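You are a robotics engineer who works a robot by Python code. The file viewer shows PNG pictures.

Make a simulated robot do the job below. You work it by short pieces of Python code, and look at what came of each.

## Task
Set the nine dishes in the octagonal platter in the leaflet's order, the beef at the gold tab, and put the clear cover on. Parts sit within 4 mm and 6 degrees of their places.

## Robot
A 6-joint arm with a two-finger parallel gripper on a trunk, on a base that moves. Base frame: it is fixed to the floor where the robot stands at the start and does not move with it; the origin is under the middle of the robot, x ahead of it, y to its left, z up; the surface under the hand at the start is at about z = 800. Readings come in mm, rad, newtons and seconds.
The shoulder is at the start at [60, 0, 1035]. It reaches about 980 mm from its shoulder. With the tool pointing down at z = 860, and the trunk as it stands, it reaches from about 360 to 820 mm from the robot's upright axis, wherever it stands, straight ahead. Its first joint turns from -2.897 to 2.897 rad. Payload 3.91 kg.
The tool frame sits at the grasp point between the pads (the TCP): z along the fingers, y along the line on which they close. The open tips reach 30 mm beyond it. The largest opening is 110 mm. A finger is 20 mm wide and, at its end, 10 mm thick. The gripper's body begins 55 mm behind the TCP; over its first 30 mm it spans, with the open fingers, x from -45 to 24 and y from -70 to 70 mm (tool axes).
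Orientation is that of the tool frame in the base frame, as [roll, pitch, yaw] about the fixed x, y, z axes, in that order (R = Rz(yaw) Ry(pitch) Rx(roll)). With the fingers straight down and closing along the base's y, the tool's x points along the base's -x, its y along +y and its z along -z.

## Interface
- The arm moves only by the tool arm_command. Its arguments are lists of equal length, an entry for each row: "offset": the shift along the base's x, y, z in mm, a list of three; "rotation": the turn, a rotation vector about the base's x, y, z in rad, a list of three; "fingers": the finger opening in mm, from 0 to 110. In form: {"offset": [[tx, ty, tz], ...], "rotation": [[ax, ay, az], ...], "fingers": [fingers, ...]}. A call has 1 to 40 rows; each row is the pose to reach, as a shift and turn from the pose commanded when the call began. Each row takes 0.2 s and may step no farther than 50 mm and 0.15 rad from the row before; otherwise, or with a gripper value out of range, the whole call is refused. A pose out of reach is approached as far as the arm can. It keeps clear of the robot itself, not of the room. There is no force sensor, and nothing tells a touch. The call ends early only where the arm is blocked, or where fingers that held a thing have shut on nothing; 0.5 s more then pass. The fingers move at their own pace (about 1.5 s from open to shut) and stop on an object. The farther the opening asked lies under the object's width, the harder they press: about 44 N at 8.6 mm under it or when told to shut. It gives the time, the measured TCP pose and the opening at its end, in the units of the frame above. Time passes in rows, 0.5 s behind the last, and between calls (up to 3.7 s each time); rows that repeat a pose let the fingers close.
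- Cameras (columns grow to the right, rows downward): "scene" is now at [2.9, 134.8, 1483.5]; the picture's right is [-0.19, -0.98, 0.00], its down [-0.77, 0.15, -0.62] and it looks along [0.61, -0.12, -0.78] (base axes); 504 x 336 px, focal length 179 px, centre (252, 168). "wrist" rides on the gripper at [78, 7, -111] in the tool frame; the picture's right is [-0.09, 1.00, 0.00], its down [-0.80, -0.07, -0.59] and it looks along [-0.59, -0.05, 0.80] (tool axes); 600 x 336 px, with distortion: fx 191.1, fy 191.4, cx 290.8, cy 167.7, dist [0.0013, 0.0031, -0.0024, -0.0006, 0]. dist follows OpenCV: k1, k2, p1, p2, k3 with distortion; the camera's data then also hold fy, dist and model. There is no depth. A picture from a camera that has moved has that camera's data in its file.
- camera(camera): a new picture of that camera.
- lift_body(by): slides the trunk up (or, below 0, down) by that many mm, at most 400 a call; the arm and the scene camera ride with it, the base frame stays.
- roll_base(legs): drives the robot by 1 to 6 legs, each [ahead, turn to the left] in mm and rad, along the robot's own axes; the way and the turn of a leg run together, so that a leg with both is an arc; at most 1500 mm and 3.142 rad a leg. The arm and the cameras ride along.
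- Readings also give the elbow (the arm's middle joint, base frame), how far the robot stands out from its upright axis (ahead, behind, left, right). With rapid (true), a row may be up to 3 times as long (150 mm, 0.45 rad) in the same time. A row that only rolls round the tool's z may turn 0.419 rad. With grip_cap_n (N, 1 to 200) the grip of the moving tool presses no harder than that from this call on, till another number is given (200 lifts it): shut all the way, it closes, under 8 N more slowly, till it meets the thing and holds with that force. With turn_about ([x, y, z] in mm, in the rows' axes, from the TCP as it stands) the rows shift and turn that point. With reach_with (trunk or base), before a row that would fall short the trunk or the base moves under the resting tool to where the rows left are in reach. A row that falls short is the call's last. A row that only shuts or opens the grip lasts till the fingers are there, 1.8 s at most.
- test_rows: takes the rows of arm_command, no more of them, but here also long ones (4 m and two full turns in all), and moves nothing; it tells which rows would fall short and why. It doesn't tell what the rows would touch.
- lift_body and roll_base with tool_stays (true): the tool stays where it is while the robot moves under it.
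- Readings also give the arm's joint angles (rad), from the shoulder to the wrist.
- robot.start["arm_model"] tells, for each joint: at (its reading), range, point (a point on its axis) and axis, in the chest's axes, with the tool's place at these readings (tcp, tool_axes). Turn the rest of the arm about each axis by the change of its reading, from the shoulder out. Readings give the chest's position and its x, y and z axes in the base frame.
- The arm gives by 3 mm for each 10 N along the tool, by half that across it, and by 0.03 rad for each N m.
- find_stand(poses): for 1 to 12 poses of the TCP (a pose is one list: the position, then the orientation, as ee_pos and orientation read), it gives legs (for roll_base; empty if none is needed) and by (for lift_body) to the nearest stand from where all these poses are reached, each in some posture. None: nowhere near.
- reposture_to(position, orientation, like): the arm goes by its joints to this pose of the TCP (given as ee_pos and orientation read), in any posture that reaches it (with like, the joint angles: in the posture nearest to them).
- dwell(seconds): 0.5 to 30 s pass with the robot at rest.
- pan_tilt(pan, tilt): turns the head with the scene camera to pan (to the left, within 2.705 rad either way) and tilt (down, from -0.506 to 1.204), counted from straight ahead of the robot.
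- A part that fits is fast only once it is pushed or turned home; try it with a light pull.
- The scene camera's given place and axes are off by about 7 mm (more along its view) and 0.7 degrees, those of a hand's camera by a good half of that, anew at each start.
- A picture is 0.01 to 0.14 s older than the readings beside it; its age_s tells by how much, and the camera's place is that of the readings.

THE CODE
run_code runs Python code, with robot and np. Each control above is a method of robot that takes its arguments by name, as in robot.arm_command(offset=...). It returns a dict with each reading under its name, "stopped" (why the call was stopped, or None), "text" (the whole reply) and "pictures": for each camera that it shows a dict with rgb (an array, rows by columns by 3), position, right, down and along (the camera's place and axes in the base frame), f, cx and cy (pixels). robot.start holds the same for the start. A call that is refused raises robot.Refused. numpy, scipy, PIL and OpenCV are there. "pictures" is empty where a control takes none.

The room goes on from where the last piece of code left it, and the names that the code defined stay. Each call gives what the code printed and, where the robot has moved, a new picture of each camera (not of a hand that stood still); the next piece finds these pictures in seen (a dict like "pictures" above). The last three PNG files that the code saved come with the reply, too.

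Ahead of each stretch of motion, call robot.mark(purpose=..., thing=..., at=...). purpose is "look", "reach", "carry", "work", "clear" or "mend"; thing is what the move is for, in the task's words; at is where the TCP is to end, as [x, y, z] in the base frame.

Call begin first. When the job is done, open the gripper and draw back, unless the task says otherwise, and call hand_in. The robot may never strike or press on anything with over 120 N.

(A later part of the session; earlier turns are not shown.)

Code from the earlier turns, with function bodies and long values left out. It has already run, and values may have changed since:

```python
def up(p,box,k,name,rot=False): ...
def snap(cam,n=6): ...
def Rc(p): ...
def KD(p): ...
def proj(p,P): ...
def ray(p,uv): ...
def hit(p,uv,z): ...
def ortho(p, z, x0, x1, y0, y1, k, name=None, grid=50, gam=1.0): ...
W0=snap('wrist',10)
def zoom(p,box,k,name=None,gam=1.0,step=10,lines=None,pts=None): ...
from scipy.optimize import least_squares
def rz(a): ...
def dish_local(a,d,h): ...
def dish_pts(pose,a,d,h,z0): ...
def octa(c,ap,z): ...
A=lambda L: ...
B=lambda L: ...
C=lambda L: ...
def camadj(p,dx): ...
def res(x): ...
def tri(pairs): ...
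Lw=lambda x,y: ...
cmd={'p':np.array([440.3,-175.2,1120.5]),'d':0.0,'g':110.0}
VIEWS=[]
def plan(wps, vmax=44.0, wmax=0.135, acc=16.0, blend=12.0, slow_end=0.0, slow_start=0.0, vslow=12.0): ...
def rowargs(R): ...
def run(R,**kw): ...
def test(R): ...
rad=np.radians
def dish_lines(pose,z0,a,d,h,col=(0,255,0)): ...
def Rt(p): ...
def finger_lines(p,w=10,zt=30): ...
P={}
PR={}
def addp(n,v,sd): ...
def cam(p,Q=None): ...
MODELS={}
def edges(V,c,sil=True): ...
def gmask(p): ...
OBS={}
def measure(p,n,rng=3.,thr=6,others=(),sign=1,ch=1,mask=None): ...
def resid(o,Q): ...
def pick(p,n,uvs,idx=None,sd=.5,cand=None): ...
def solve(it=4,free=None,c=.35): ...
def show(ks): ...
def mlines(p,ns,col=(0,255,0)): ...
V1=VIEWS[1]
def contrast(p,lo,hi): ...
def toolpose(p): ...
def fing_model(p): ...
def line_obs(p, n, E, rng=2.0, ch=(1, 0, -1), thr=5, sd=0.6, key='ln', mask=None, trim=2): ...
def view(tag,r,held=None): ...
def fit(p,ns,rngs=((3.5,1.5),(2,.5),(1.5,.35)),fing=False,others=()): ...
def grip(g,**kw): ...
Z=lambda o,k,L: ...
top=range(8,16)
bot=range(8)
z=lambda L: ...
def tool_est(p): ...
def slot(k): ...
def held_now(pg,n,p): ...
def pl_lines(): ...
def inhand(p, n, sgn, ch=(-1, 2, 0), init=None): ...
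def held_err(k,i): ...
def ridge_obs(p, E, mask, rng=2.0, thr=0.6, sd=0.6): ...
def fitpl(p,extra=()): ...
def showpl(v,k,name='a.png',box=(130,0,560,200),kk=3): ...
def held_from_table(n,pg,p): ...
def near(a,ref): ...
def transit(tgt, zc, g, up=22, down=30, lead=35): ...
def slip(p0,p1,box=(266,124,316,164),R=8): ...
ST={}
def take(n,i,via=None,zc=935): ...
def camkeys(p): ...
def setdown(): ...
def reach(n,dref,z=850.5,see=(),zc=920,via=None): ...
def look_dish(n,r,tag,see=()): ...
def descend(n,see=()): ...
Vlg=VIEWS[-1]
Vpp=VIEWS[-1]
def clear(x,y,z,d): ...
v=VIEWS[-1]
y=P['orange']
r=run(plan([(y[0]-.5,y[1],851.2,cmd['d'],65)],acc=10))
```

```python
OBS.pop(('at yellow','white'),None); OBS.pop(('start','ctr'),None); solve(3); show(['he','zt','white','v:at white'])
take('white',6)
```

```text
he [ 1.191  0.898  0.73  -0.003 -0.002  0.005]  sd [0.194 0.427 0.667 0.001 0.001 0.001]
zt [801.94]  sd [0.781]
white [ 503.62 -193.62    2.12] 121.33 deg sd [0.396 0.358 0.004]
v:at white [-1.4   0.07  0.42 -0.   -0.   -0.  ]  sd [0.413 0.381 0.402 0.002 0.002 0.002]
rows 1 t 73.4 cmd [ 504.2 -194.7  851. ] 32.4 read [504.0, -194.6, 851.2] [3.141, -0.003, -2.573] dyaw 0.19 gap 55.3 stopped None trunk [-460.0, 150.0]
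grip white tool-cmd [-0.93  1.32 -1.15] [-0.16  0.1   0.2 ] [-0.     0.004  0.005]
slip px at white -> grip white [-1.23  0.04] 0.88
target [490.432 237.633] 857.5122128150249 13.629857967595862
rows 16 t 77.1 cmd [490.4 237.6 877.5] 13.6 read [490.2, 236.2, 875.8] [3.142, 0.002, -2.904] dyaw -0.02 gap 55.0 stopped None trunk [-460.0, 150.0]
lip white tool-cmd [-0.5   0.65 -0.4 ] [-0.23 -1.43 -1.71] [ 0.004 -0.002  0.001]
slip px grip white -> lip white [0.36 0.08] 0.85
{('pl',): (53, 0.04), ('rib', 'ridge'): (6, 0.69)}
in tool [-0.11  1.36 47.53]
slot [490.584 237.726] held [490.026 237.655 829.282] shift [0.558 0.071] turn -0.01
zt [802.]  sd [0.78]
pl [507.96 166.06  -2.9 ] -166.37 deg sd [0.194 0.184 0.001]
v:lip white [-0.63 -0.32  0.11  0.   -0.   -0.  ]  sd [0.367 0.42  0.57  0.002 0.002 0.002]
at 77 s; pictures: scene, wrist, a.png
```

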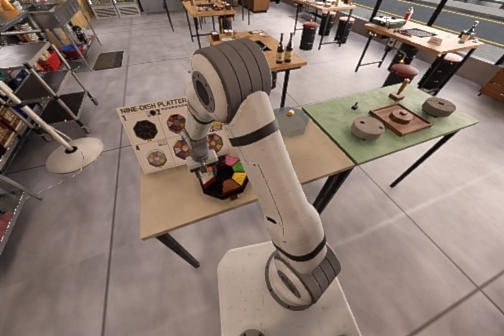

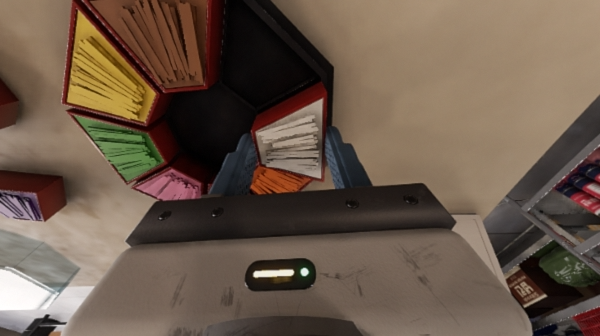

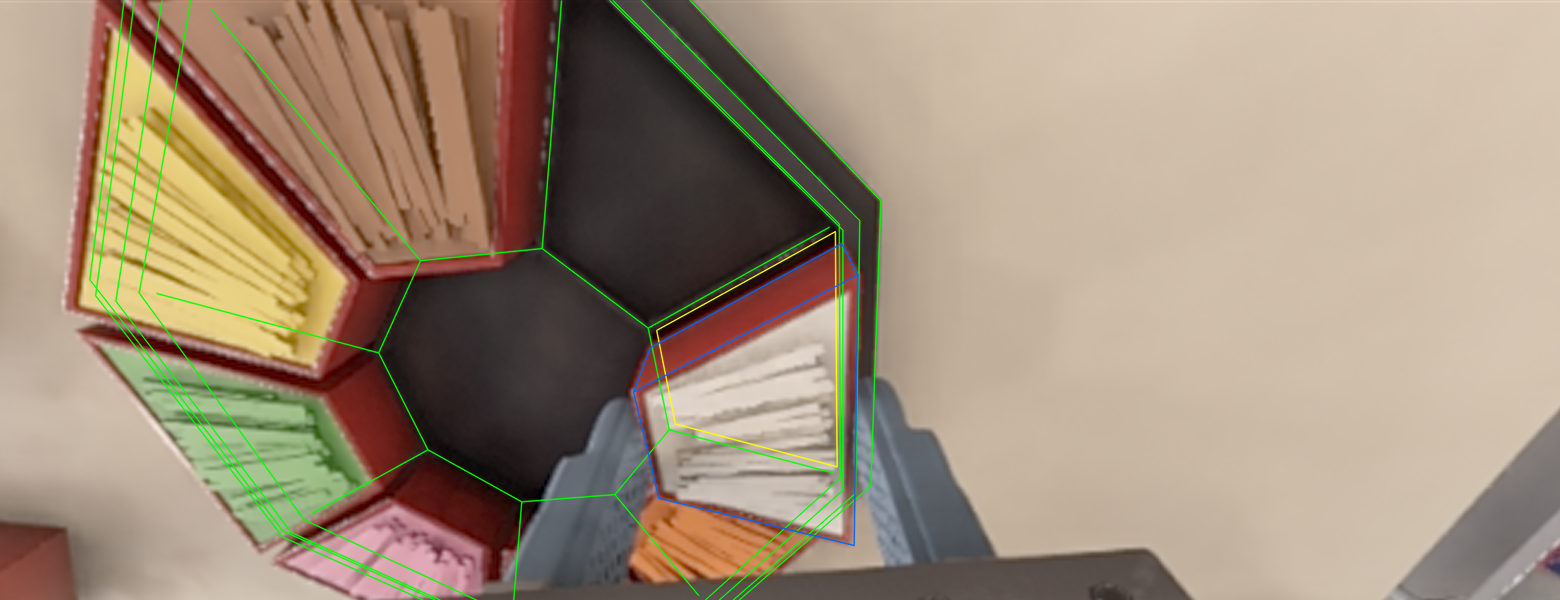

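```python
sh,da,zb=ST['err']; ST['err']=(sh,da,zb-.7)
setdown()
reach('purple',90,z=851.3,zc=925)
```

```text
rows 4 t 78.2 cmd [491.  237.7 857.9] 13.6 read [492.2, 236.5, 858.2] [3.14, 0.0, -2.904] dyaw -0.02 gap 55.0 stopped None trunk [-460.0, 150.0]
down white tool-cmd [-0.04 -1.09  0.05] [ 1.21 -1.2   0.27] [ 0.002 -0.001  0.002]
slip px grip white -> down white [0.46 0.1 ] 0.84
{('pl',): (55, 0.05), ('rib', 'ridge'): (8, 0.31)}
in tool [-0.18  1.38 47.59]
slot [490.589 237.643] held [491.084 238.101 810.362] shift [-0.495 -0.458] turn -0.11
zt [801.94]  sd [0.778]
pl [507.97 165.98  -2.9 ] -166.37 deg sd [0.192 0.18  0.001]
v:down white [ 1.13  0.07  0.1  -0.    0.    0.  ]  sd [0.346 0.375 0.499 0.002 0.002 0.002]
bottom over table 8.425112931655576
rows 1 t 78.7 cmd [491.  237.7 857.9] 13.6 read [490.3, 237.3, 857.2] [3.14, 0.0, -2.904] dyaw -0.02 gap 68.2 stopped None trunk [-460.0, 150.0]
free white tool-cmd [-0.14  0.58 -1.26] [-0.69 -0.4  -0.73] [ 0.003 -0.002  0.003]
slip px down white -> free white [-0.26  0.9 ] 0.93
rows 15 t 82.2 cmd [633.8 -72.9 851.3] 90.1 read [634.6, -73.4, 851.7] [3.139, -0.001, -1.568] dyaw 0.06 gap 74.2 stopped None trunk [-460.0, 150.0]
at purple tool-cmd [ 1.06  0.25 -1.11] [ 0.79 -0.5   0.4 ] [-0.001  0.003  0.003]
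{('purple',): (72, 0.15)}
he [ 1.207  0.884  0.757 -0.003 -0.002  0.005]  sd [0.19  0.426 0.659 0.001 0.001 0.001]
zt [801.97]  sd [0.773]
dim [79.02 55.62 29.32]  sd [0.133 0.087 0.113]
purple [633.88 -72.79   3.14] 180.14 deg sd [0.292 0.306 0.002]
v:at purple [ 0.36 -0.61  0.04  0.    0.    0.  ]  sd [0.367 0.359 0.399 0.002 0.002 0.002]
dish in tool [-0.434  0.358 47.782] 0.041739317163033474
at 82 s; pictures: scene, wrist, b.png, a.png
```

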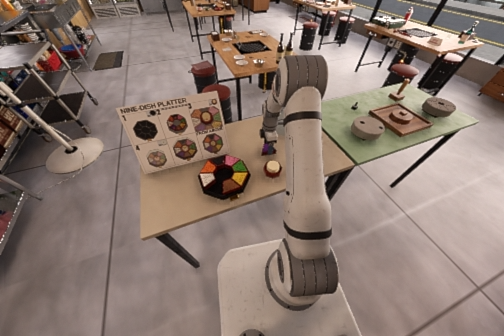

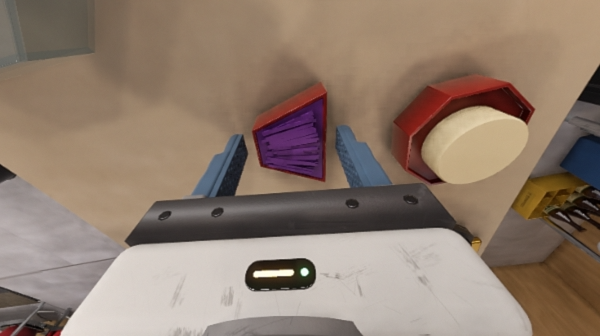

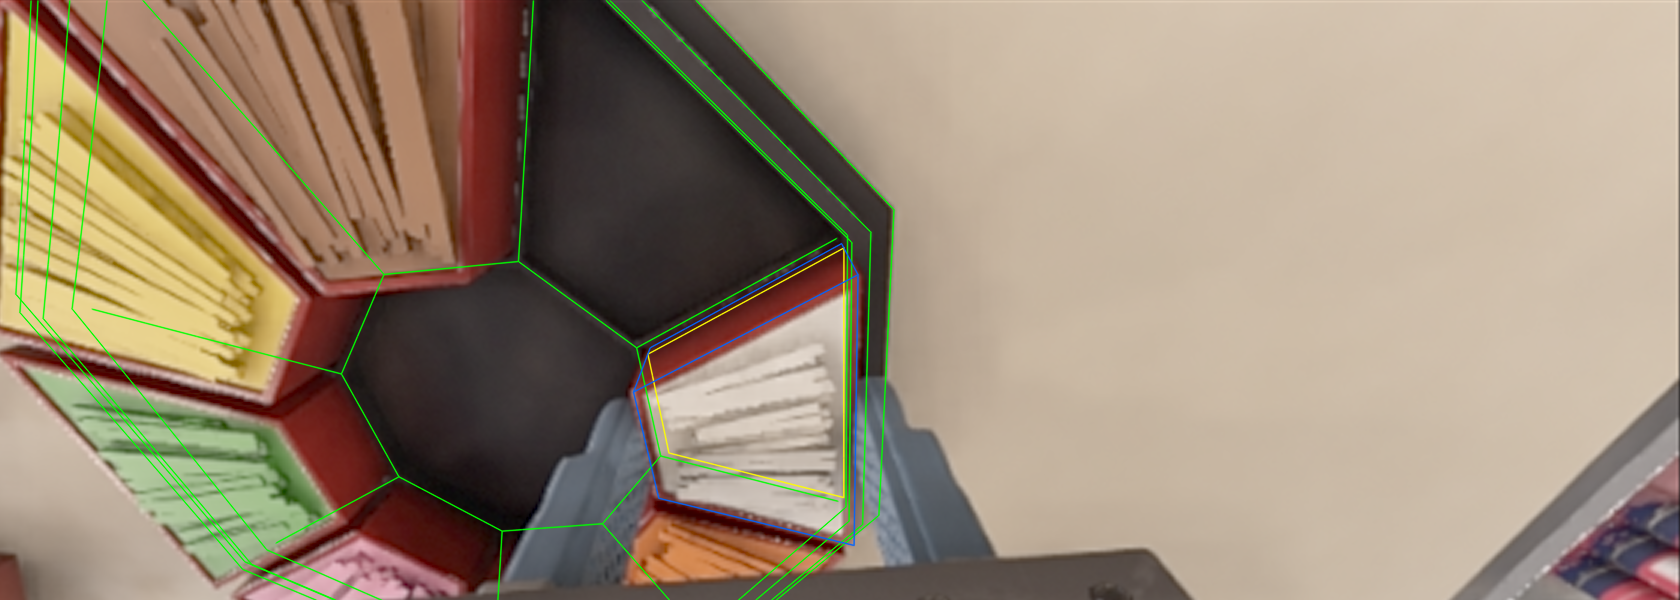

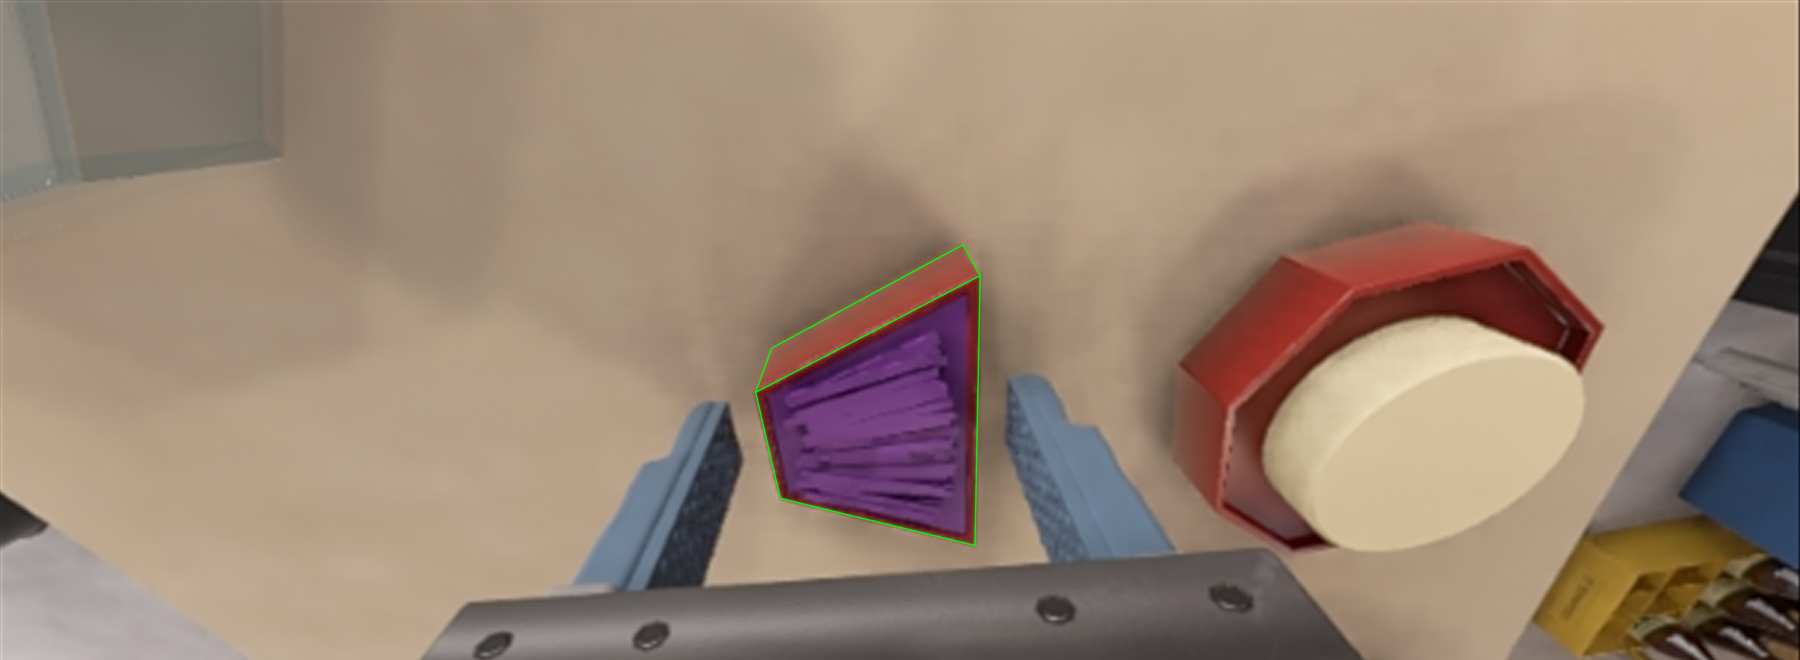

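```python
Vap=VIEWS[-1]
take('purple',7)
VT={p['tag']:p for p in VIEWS}
P['ctrd']=np.array([41.5,30.]); P['ctr']=np.array([502,-62,rad(8)])
z=lambda L:Z((0,0),3,L)
pick(Vap,'ctr',z([(1283,256),(1181,364),(1430,222)]),cand=bot,sd=1); pick(Vap,'ctr',z([(1531,248),(1605,326),(1352,287),(1225,405),(1216,510),(1291,553)]),cand=top,sd=1)
pick(Vpp,'ctr',z([(1633,241),(1504,315),(1438,408)]),cand=bot,sd=1); pick(Vpp,'ctr',z([(1528,504),(1510,443)]),cand=top,sd=1)
z2=lambda L:Z((40,0),3,L)
pick(Vlg,'ctr',z2([(334,120),(384,256)]),cand=bot,sd=1); pick(Vlg,'ctr',z2([(286,367),(326,281),(266,131)]),cand=top,sd=1)
pick(VT['at yellow'],'ctr',z([(1592,176)]),cand=bot,sd=1)
solve(4,free=['ctr','ctrd']); show(['ctr','ctrd'])
# pancake stack as a many-sided prism
addp('pan',[29,46],[10,10])
def ring(c,r_,z_,n=24): a=np.arange(n)*2*np.pi/n; return np.c_[c[0]+r_*np.cos(a),c[1]+r_*np.sin(a),np.full(n,z_)]
MODELS['pan']=(['ctr','pan','zt'],lambda Q:np.r_[ring(Q['ctr'],Q['pan'][0],Q['zt'][0]+25),ring(Q['ctr'],Q['pan'][0],Q['zt'][0]+Q['pan'][1])])
pts=[(Vap,z([(1308,490),(1378,551),(1585,400),(1520,346),(1400,385),(1500,515)])),(Vlg,z2([(205,300),(150,346),(100,130)])),(W0,A([(1216,258),(1466,240),(1325,378)]))]
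f=least_squares(lambda x:np.concatenate([np.linalg.norm(hit(cam(p),uv,P['zt'][0]+x[1])[:,:2]-P['ctr'][:2],axis=1)-x[0] for p,uv in pts]),[29,46]); print(f.x,f.fun); P['pan']=f.x; PR['pan']=(f.x.copy(),np.array([.5,.5]))
for rng in(2,1.5):
    for t in('at purple','pre pink','lip green','down green','at white','start'): measure(VT[t],'ctr',rng,thr=9,others=['pan'])
    solve(2)
show(['ctr','ctrd','zt']); print({k[:3]:(len(o['i']),round(float(np.median(np.abs(resid(o,P)))),2)) for k,o in OBS.items() if k[1]=='ctr'})
zoom(cam(Vap),(380,60,550,200),6,'b.png',.8,step=0,lines=mlines(Vap,['ctr','pan']))
```

```text
rows 1 t 83.6 cmd [633.8 -72.9 851.3] 90.1 read [634.2, -73.2, 852.0] [3.139, -0.001, -1.568] dyaw 0.06 gap 55.4 stopped None trunk [-460.0, 150.0]
grip purple tool-cmd [ 0.76  0.42 -0.73] [ 0.39 -0.3   0.7 ] [-0.001  0.002  0.003]
slip px at purple -> grip purple [-1.75 -0.16] 0.85
target [444.787 204.015] 857.7566172501818 58.64036477396847
rows 14 t 86.8 cmd [444.8 204.  877.8] 58.6 read [444.2, 202.4, 877.3] [3.139, 0.001, -2.115] dyaw 0.18 gap 55.4 stopped None trunk [-460.0, 150.0]
lip purple tool-cmd [-0.17 -0.55 -1.12] [-0.59 -1.62 -0.46] [0.002 0.001 0.002]
slip px grip purple -> lip purple [0.09 0.08] 0.91
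{('pl',): (18, 0.06)}
in tool [-0.47  0.35 47.82]
slot [445.023 204.342] held [444.843 204.524 828.973] shift [ 0.18  -0.182] turn -0.12
zt [801.93]  sd [0.772]
pl [508.   165.97  -2.9 ] -166.35 deg sd [0.186 0.174 0.001]
v:lip purple [ 0.25  0.39  0.15 -0.    0.    0.  ]  sd [0.376 0.448 0.592 0.002 0.002 0.002]
ctr [498.41 -63.31   0.14] 8.14 deg sd [0.257 0.22  0.005]
ctrd [41.07 29.14]  sd [0.183 0.368]
[28.729 46.406] [ 0.21  -1.241 -1.386  0.206  0.353  0.19  -1.295 -0.012 -2.63   3.769  0.829  1.006]
ctr [498.98 -63.39   0.15] 8.43 deg sd [0.237 0.223 0.004]
ctrd [40.96 29.08]  sd [0.105 0.215]
zt [801.72]  sd [0.764]
{('at purple', 'ctr', 'pts'): (6, 0.42), ('pre pink', 'ctr', 'pts'): (2, 0.93), ('lip green', 'ctr', 'pts'): (3, 0.93), ('at yellow', 'ctr', 'pts'): (1, 0.82), ('at purple', 'ctr'): (45, 0.11), ('pre pink', 'ctr'): (53, 0.13), ('lip green', 'ctr'): (31, 0.44), ('down green', 'ctr'): (29, 1.01), ('at white', 'ctr'): (23, 0.08), ('start', 'ctr'): (25, 0.27)}
at 87 s; pictures: scene, wrist, a.png, b.png
```

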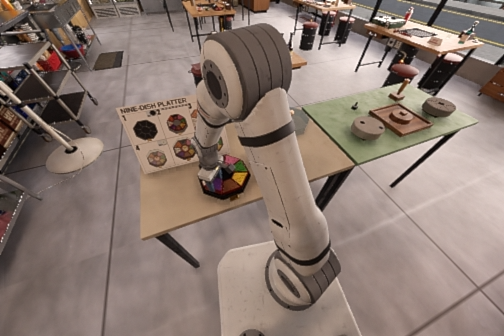

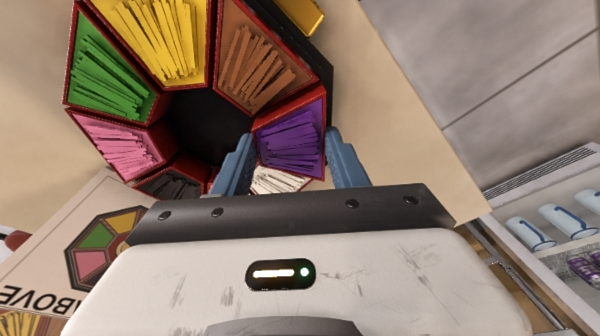

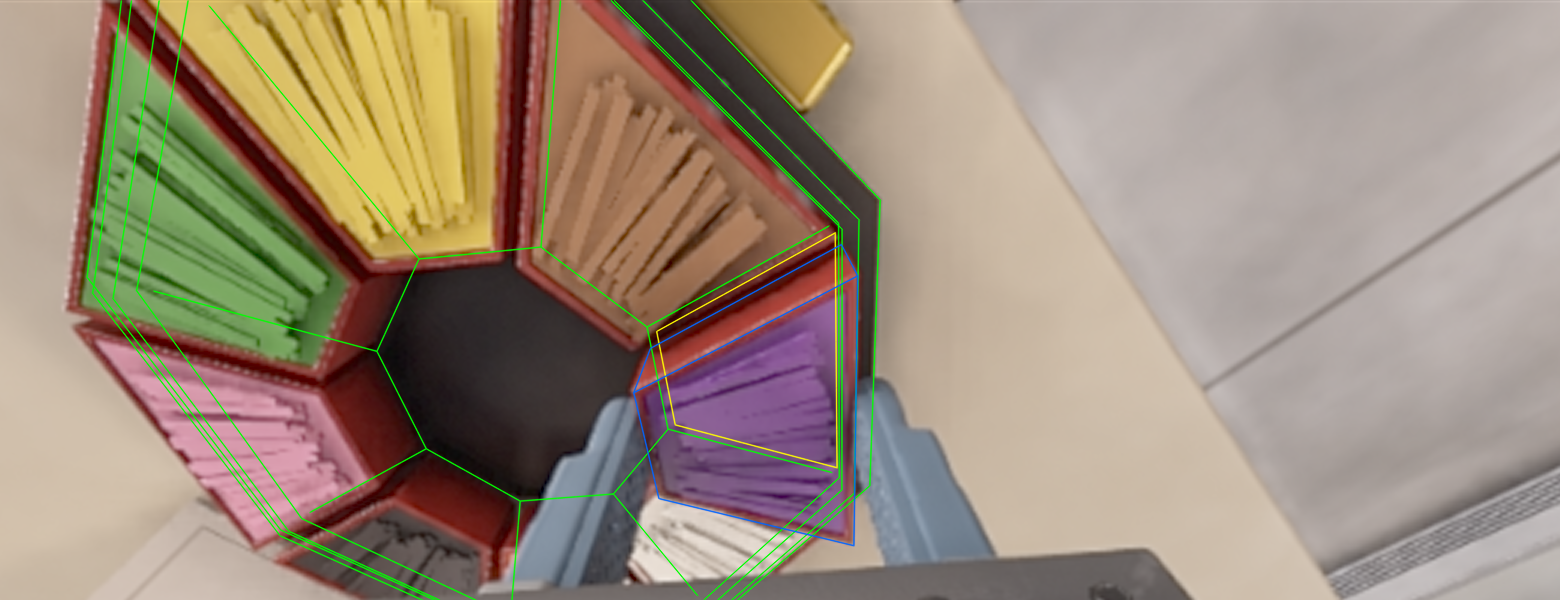

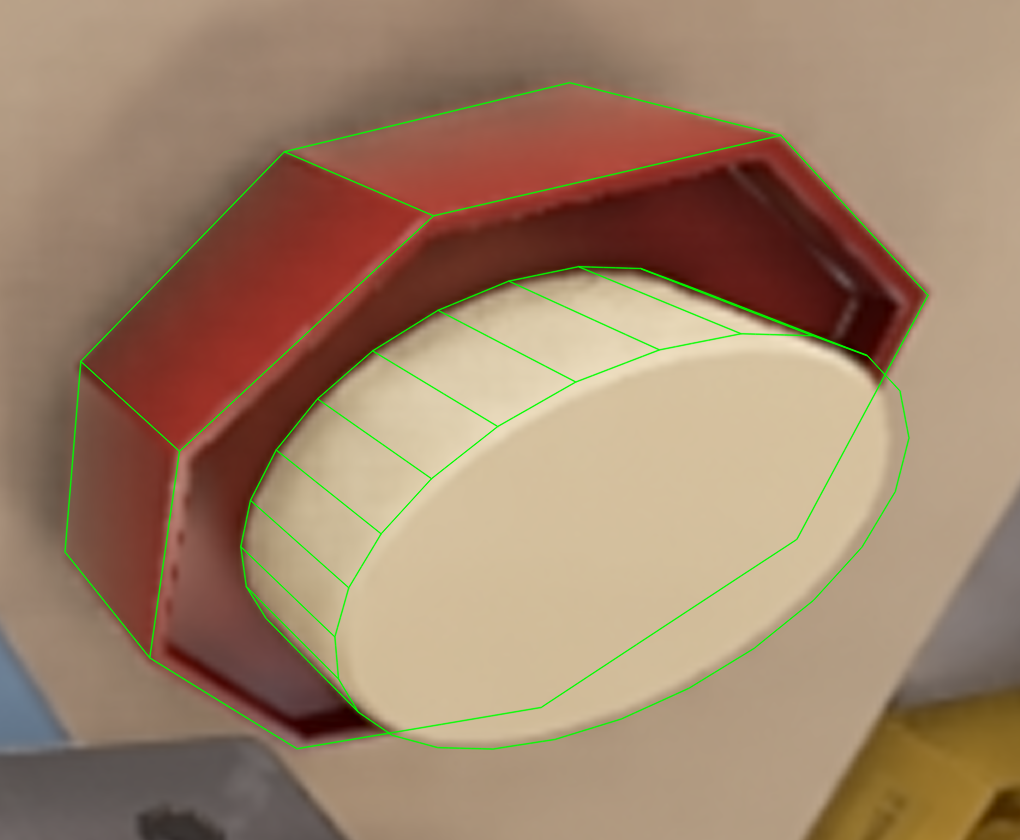

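```python
for k in[('down green','ctr'),('lip green','ctr')]: OBS.pop(k)
solve(2); show(['ctr','zt'])
sh,da,zb=ST['err']; ST['err']=(sh,da,zb-.5)
setdown()
c=P['ctr']; robot.mark(purpose='reach',thing='centre dish',at=[float(c[0]),float(c[1]),865])
r=run(plan(transit((c[0],c[1],866,c[2]+np.pi/4),920,74,up=32,down=32),slow_end=8,vslow=14))
v=view('at ctr',r); fit(v,['ctr'],others=['pan']); show(['ctr','ctrd','zt','v:at ctr'])
R_,t_=tool_est(v); print('dish in tool',(np.r_[P['ctr'][:2],P['zt']]-t_)@R_)
zoom(cam(v),(190,60,400,200),6,'a.png',.8,step=0,lines=mlines(v,['ctr','pan']))
```

```text
ctr [499.07 -63.37   0.15] 8.45 deg sd [0.266 0.252 0.004]
zt [801.82]  sd [0.768]
rows 4 t 87.8 cmd [445.  203.8 858.1] 58.6 read [445.6, 203.4, 858.4] [3.139, 0.001, -2.117] dyaw 0.06 gap 55.4 stopped None trunk [-460.0, 150.0]
down purple tool-cmd [-0.82  0.72  0.51] [ 0.63 -0.43  0.29] [0.002 0.003 0.002]
slip px grip purple -> down purple [0.25 0.12] 0.88
{('pl',): (31, 0.03)}
in tool [-0.11  0.34 47.57]
slot [444.982 204.351] held [444.925 204.466 810.944] shift [ 0.057 -0.115] turn -0.11
zt [801.87]  sd [0.766]
pl [507.95 165.98  -2.9 ] -166.36 deg sd [0.181 0.169 0.001]
v:down purple [-0.71  0.12  0.23 -0.   -0.   -0.  ]  sd [0.346 0.42  0.589 0.002 0.002 0.002]
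bottom over table 9.070107249191324
rows 1 t 88.6 cmd [445.  203.8 858.1] 58.6 read [445.2, 204.6, 858.3] [3.139, 0.0, -2.115] dyaw 0.18 gap 68.5 stopped None trunk [-460.0, 150.0]
free purple tool-cmd [-0.42 -0.06 -0.21] [0.23 0.77 0.19] [0.001 0.003 0.004]
slip px down purple -> free purple [-0.7   1.22] 0.88
rows 11 t 91.2 cmd [499.1 -63.4 866. ] 53.5 read [500.6, -62.4, 865.4] [3.14, 0.001, -2.203] dyaw 0.28 gap 73.9 stopped None trunk [-460.0, 150.0]
at ctr tool-cmd [-0.32  1.41 -0.72] [ 1.53  1.03 -0.6 ] [0.003 0.002 0.005]
{('ctr',): (38, 0.23)}
ctr [499.1  -63.26   0.15] 8.50 deg sd [0.253 0.242 0.004]
ctrd [40.86 29.43]  sd [0.108 0.235]
zt [801.91]  sd [0.763]
v:at ctr [-0.46 -0.61 -0.67  0.   -0.   -0.  ]  sd [0.371 0.364 0.482 0.002 0.002 0.002]
dish in tool [-0.244 -0.739 63.465]
at 91 s; pictures: scene, wrist, b.png, a.png
```

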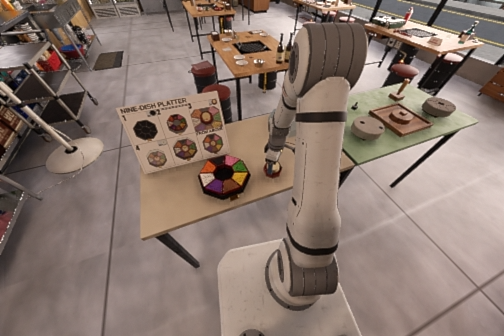

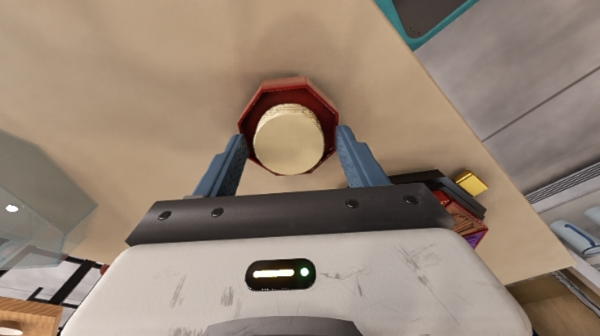

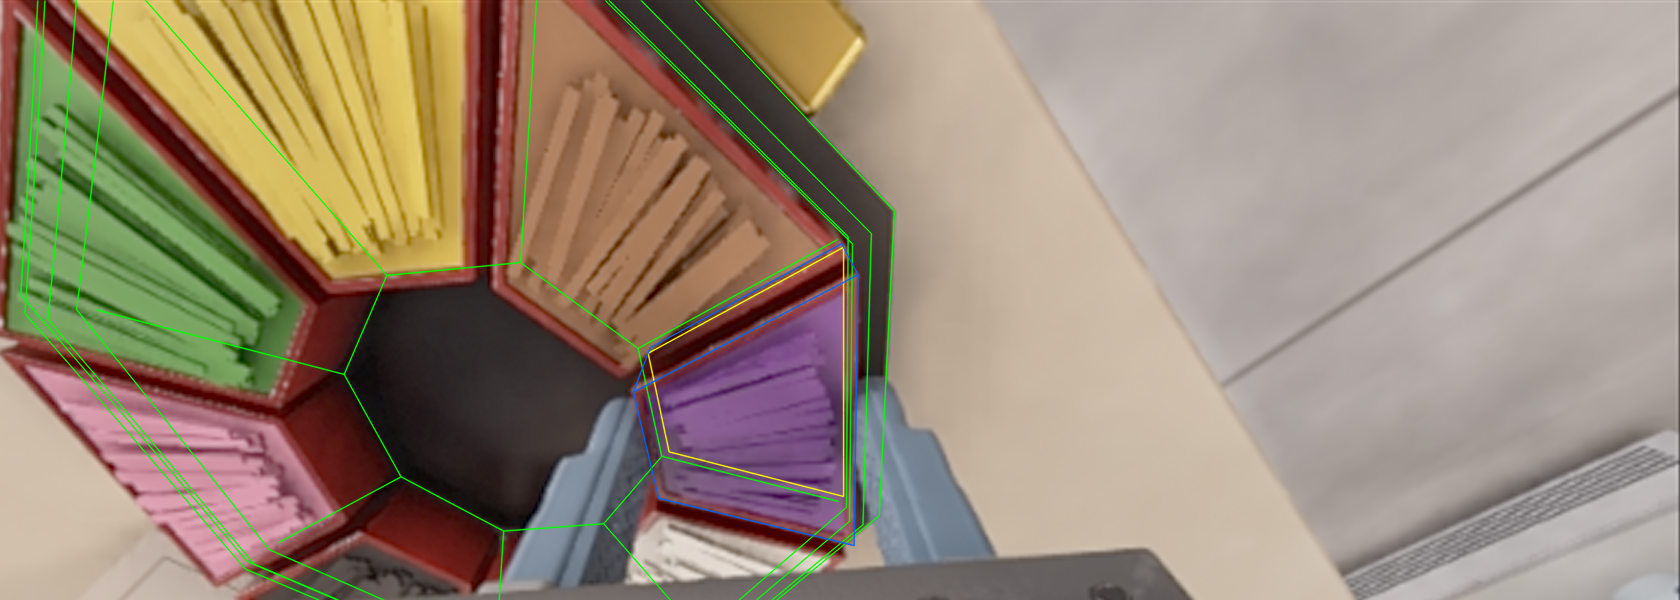

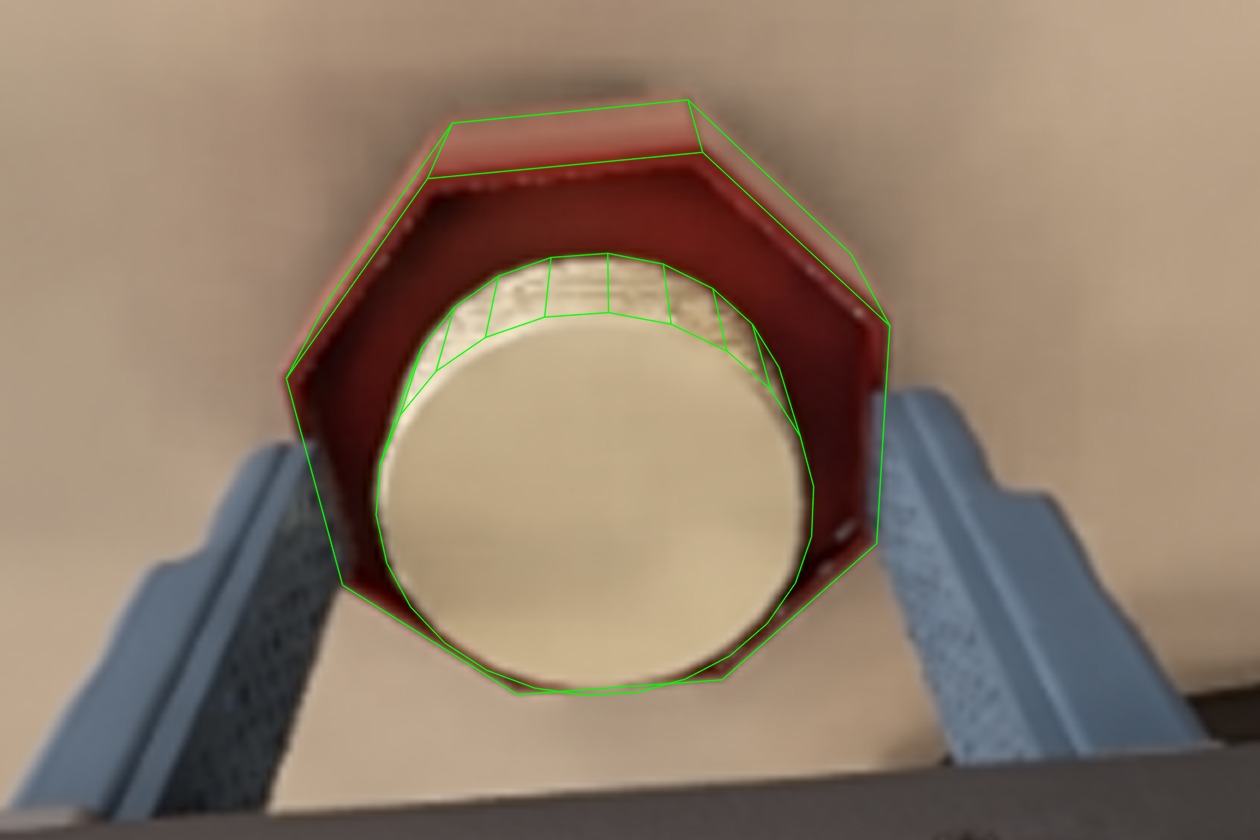

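```python
Vac=v
r=grip(40); vg=view('grip ctr',r,'ctr'); assert 50<r['finger_gap']<60
robot.mark(purpose='carry',thing='centre dish',at=[508,166,873])
p0=cmd['p'].copy()
r=run(plan([(p0[0],p0[1],p0[2]+22,cmd['d'],40)],acc=7))
v=view('up ctr',r,'ctr'); slip(vg,v,(256,95,322,178))
zoom(cam(vg),(210,60,380,200),4,'a.png',.8,step=10); zoom(cam(v),(210,60,380,200),4,'b.png',.8,step=10)
```

```text
rows 1 t 92.5 cmd [499.1 -63.4 866. ] 53.5 read [498.5, -62.7, 865.2] [3.14, -0.001, -2.203] dyaw 0.28 gap 55.5 stopped None trunk [-460.0, 150.0]
grip ctr tool-cmd [-1.51  0.69 -1.88] [-0.57  0.73 -0.8 ] [0.002 0.001 0.004]
rows 4 t 93.6 cmd [499.1 -63.4 888. ] 53.5 read [500.8, -62.9, 886.9] [3.14, -0.001, -2.203] dyaw 0.28 gap 55.5 stopped None trunk [-460.0, 150.0]
up ctr tool-cmd [-1.74  0.82 -1.88] [ 1.73  0.53 -1.1 ] [0.003 0.001 0.004]
slip px grip ctr -> up ctr [ 0.02 -0.  ] 1.0
at 94 s; pictures: scene, wrist, a.png, b.png
```

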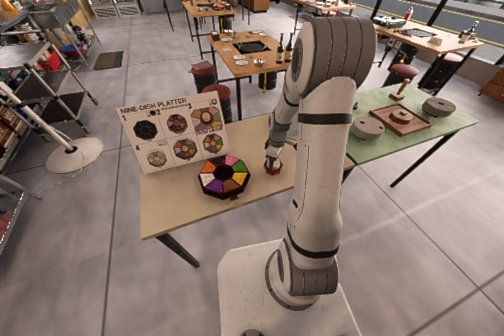

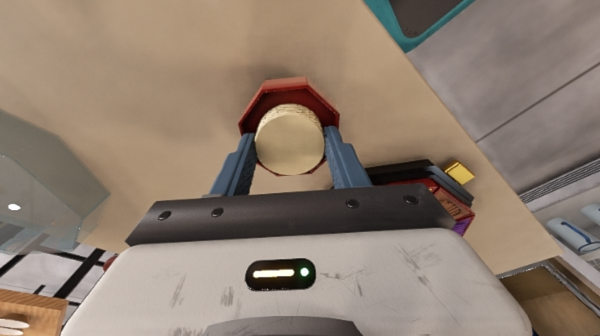

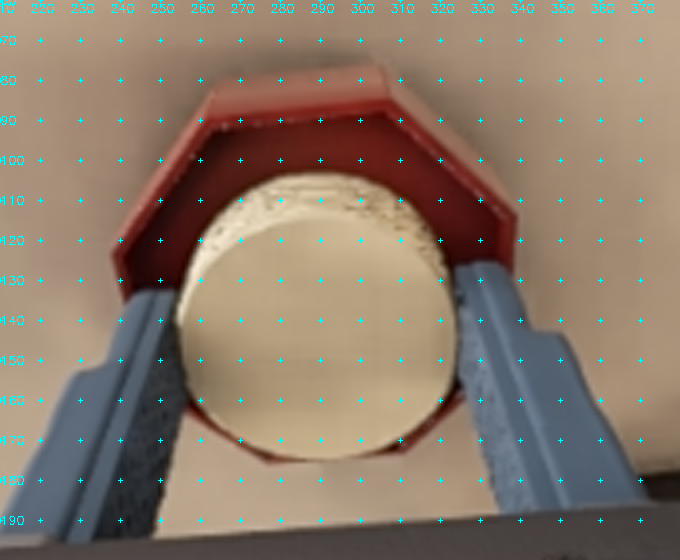

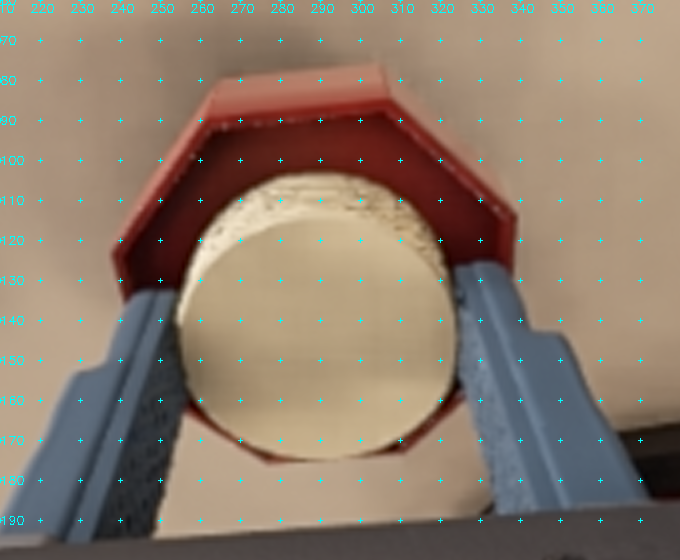

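```python
R_,t_=tool_est(Vac); cc=(np.r_[P['ctr'][:2],P['zt']]-t_)@R_; 
def yaw_of(R): return np.arctan2(R[1,1],R[0,1])-np.pi/2
wrap8=lambda a:(a+np.pi/8)%(np.pi/4)-np.pi/8
ca=wrap8(P['ctr'][2]-yaw_of(R_)); print(cc,np.degrees(ca))
d=cmd['d']+wrap8(P['pl'][2]-P['ctr'][2]); xy=P['pl'][:2]+[.3,-.5]; p0=cmd['p']
r=run(plan([(p0[0],p0[1],p0[2]+18,cmd['d'],40),(p0[0]+1,p0[1]+30,938,cmd['d'],40),(xy[0],xy[1]-30,938,d,40),(*xy,930,d,40),(*xy,909,d,40)],slow_end=8,blend=9))
v=view('lip ctr',r,'ctr'); slip(vg,v,(256,95,322,178)); fitpl(v); show(['pl','v:lip ctr'])
def held_ctr(v):
    R,t=tool_est(v); c=R@[cc[0],0,cc[2]]+t; a=yaw_of(R)+ca
    MODELS['hc']=([],lambda Q:np.r_[octa([c[0],c[1],a],P['ctrd'][0],c[2]),octa([c[0],c[1],a],P['ctrd'][0],c[2]+29.5)])
    sh=P['pl'][:2]-c[:2]; da=wrap8(P['pl'][2]-a); print('held',c,'shift',sh,'turn',np.degrees(da),'bottom over table',c[2]-P['zt'][0]); return sh,da,c[2]
err=held_ctr(v)
def ring_lines():
    L=[]
    for i in range(8):
        V=dish_pts(slot(i),*P['dim'],P['zt'][0]+8.3)
        if (np.abs(proj(cam(v),V))<3e3).all(): L+=[(V[4+j],V[4+(j+1)%4],(0,255,255)) for j in range(4)]
    return L
zoom(cam(v),(110,0,470,200),4,'a.png',.6,step=0,lines=mlines(v,['pl'])+ring_lines()+mlines(v,['hc'],(255,255,0)))
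```

```text
[-0.244 -0.739 63.465] -0.27064207957284353
rows 10 t 96.2 cmd [508.3 165.5 909. ] 58.6 read [507.7, 164.6, 907.7] [3.136, 0.0, -2.115] dyaw 0.19 gap 55.5 stopped None trunk [-460.0, 150.0]
lip ctr tool-cmd [-1.42  0.13 -1.96] [-0.55 -0.89 -1.3 ] [0.004 0.005 0.004]
slip px grip ctr -> lip ctr [0.06 0.01] 0.86
{('pl',): (34, 0.05)}
pl [507.95 165.98  -2.9 ] -166.37 deg sd [0.178 0.166 0.001]
v:lip ctr [-0.    0.15  0.07 -0.    0.   -0.  ]  sd [0.476 0.489 0.559 0.002 0.001 0.002]
held [506.77  166.25  843.625] shift [ 1.18  -0.266] turn 0.04023318090224341 bottom over table 41.72514666362588
at 96 s; pictures: scene, wrist, a.png
```

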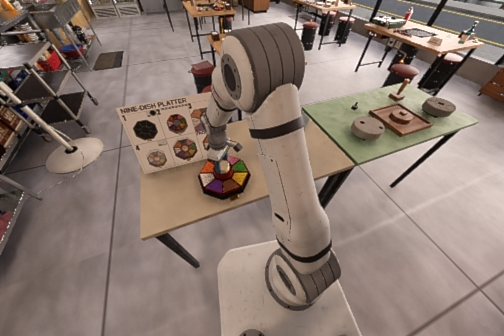

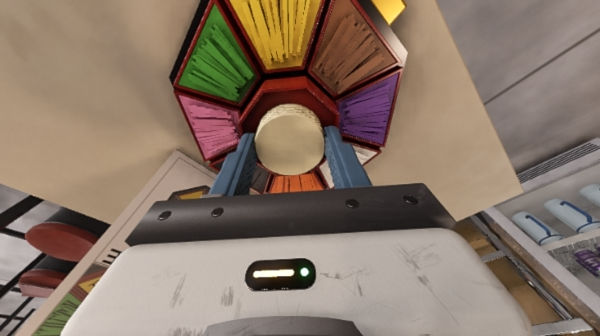

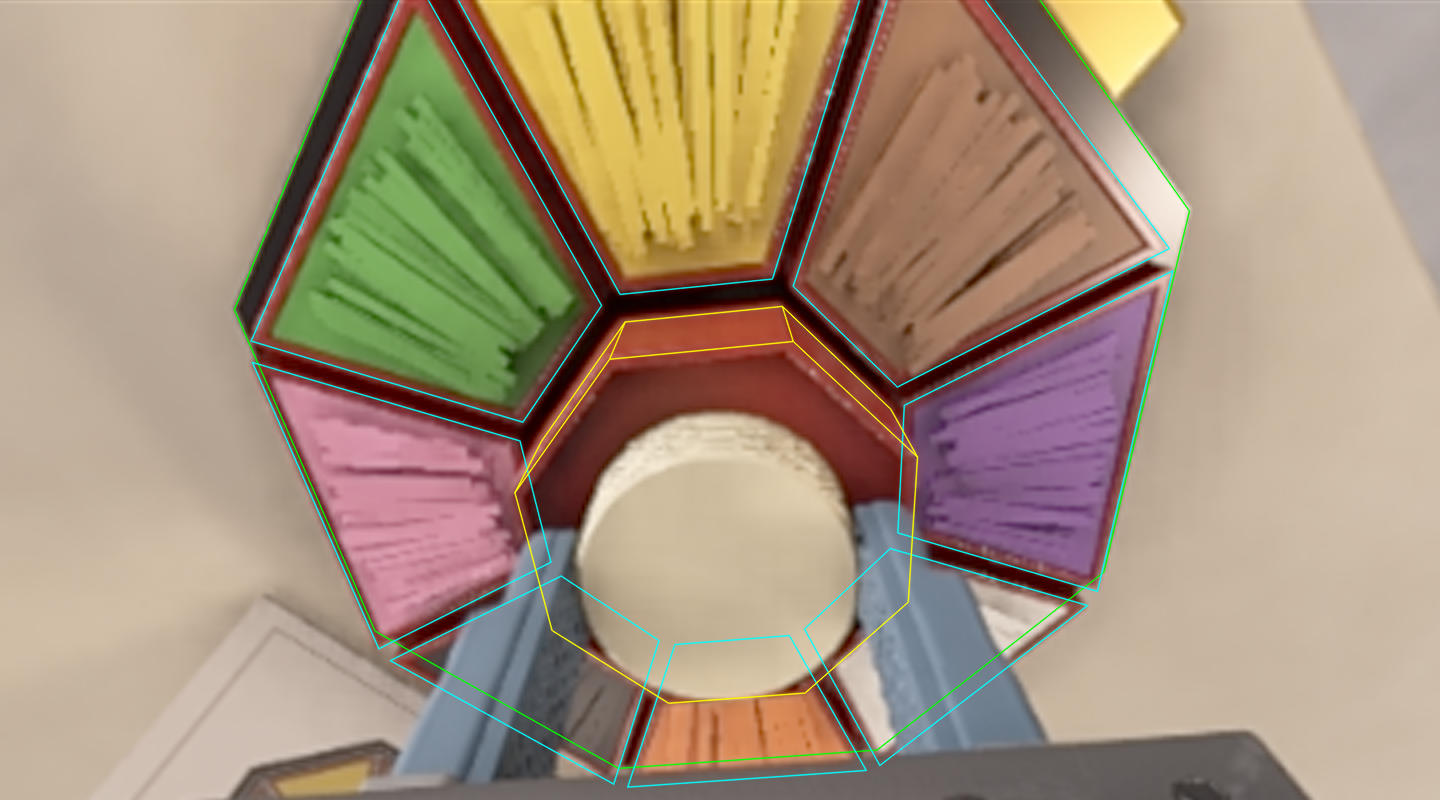

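```python
p0=cmd['p']; xy=p0[:2]+[.8,-.2]
r=run(plan([(*xy,p0[2]-4,cmd['d'],40),(*xy,874.0,cmd['d'],40)],acc=5,blend=1))
v=view('down ctr',r,'ctr'); slip(vg,v,(256,95,322,178)); fitpl(v); show(['pl','v:down ctr']); err=held_ctr(v)
zoom(cam(v),(110,0,470,200),4,'a.png',.6,step=0,lines=mlines(v,['pl'])+ring_lines()+mlines(v,['hc'],(255,255,0)))
VT={p['tag']:p for p in VIEWS}
zoom(cam(VT['pre orange']),(490,0,600,80),8,'b.png',1); zoom(cam(V1),(480,185,560,245),10,'c.png',1)
for dd in(0,30,53):
    print(dd,robot.find_stand(poses=[[830,-251,882,np.pi,0,np.pi+rad(dd)],[830,-251,960,np.pi,0,np.pi+rad(dd)],[508,166,960,np.pi,0,np.pi+rad(dd+5)],[508,166,892,np.pi,0,np.pi+rad(dd+5)]]))
```

```text
rows 6 t 97.8 cmd [509.1 165.3 874. ] 58.6 read [509.3, 165.2, 875.2] [-3.139, 0.001, -2.115] dyaw 0.19 gap 55.5 stopped None trunk [-460.0, 150.0]
down ctr tool-cmd [-0.74  0.82 -0.79] [ 0.25 -0.09  1.2 ] [ 0.003 -0.002  0.005]
slip px grip ctr -> down ctr [0.13 0.07] 0.54
{('pl',): (35, 0.05)}
pl [507.95 166.    -2.9 ] -166.37 deg sd [0.176 0.164 0.001]
v:down ctr [-0.11 -0.23 -0.18  0.   -0.    0.  ]  sd [0.478 0.478 0.54  0.002 0.001 0.002]
held [508.456 166.165 809.72 ] shift [-0.51  -0.164] turn -0.020498243817819176 bottom over table 7.804206087662465
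0 {'stopped': None, 'text': 'legs: [[0.0, -0.321], [237.2, 0.0], [0.0, 0.321]]\nby: 100.0', 'legs': [[0.0, -0.321], [237.2, 0.0], [0.0, 0.321]], 'by': 100.0, 'pictures': {}}
30 {'stopped': None, 'text': 'legs: [[0.0, -0.321], [237.2, 0.0], [0.0, 0.321]]\nby: 100.0', 'legs': [[0.0, -0.321], [237.2, 0.0], [0.0, 0.321]], 'by': 100.0, 'pictures': {}}
53 {'stopped': None, 'text': 'legs: [[0.0, -0.321], [237.2, 0.0], [0.0, 0.321]]\nby: 100.0', 'legs': [[0.0, -0.321], [237.2, 0.0], [0.0, 0.321]], 'by': 100.0, 'pictures': {}}
at 98 s; pictures: scene, wrist, a.png, b.png, c.png
```

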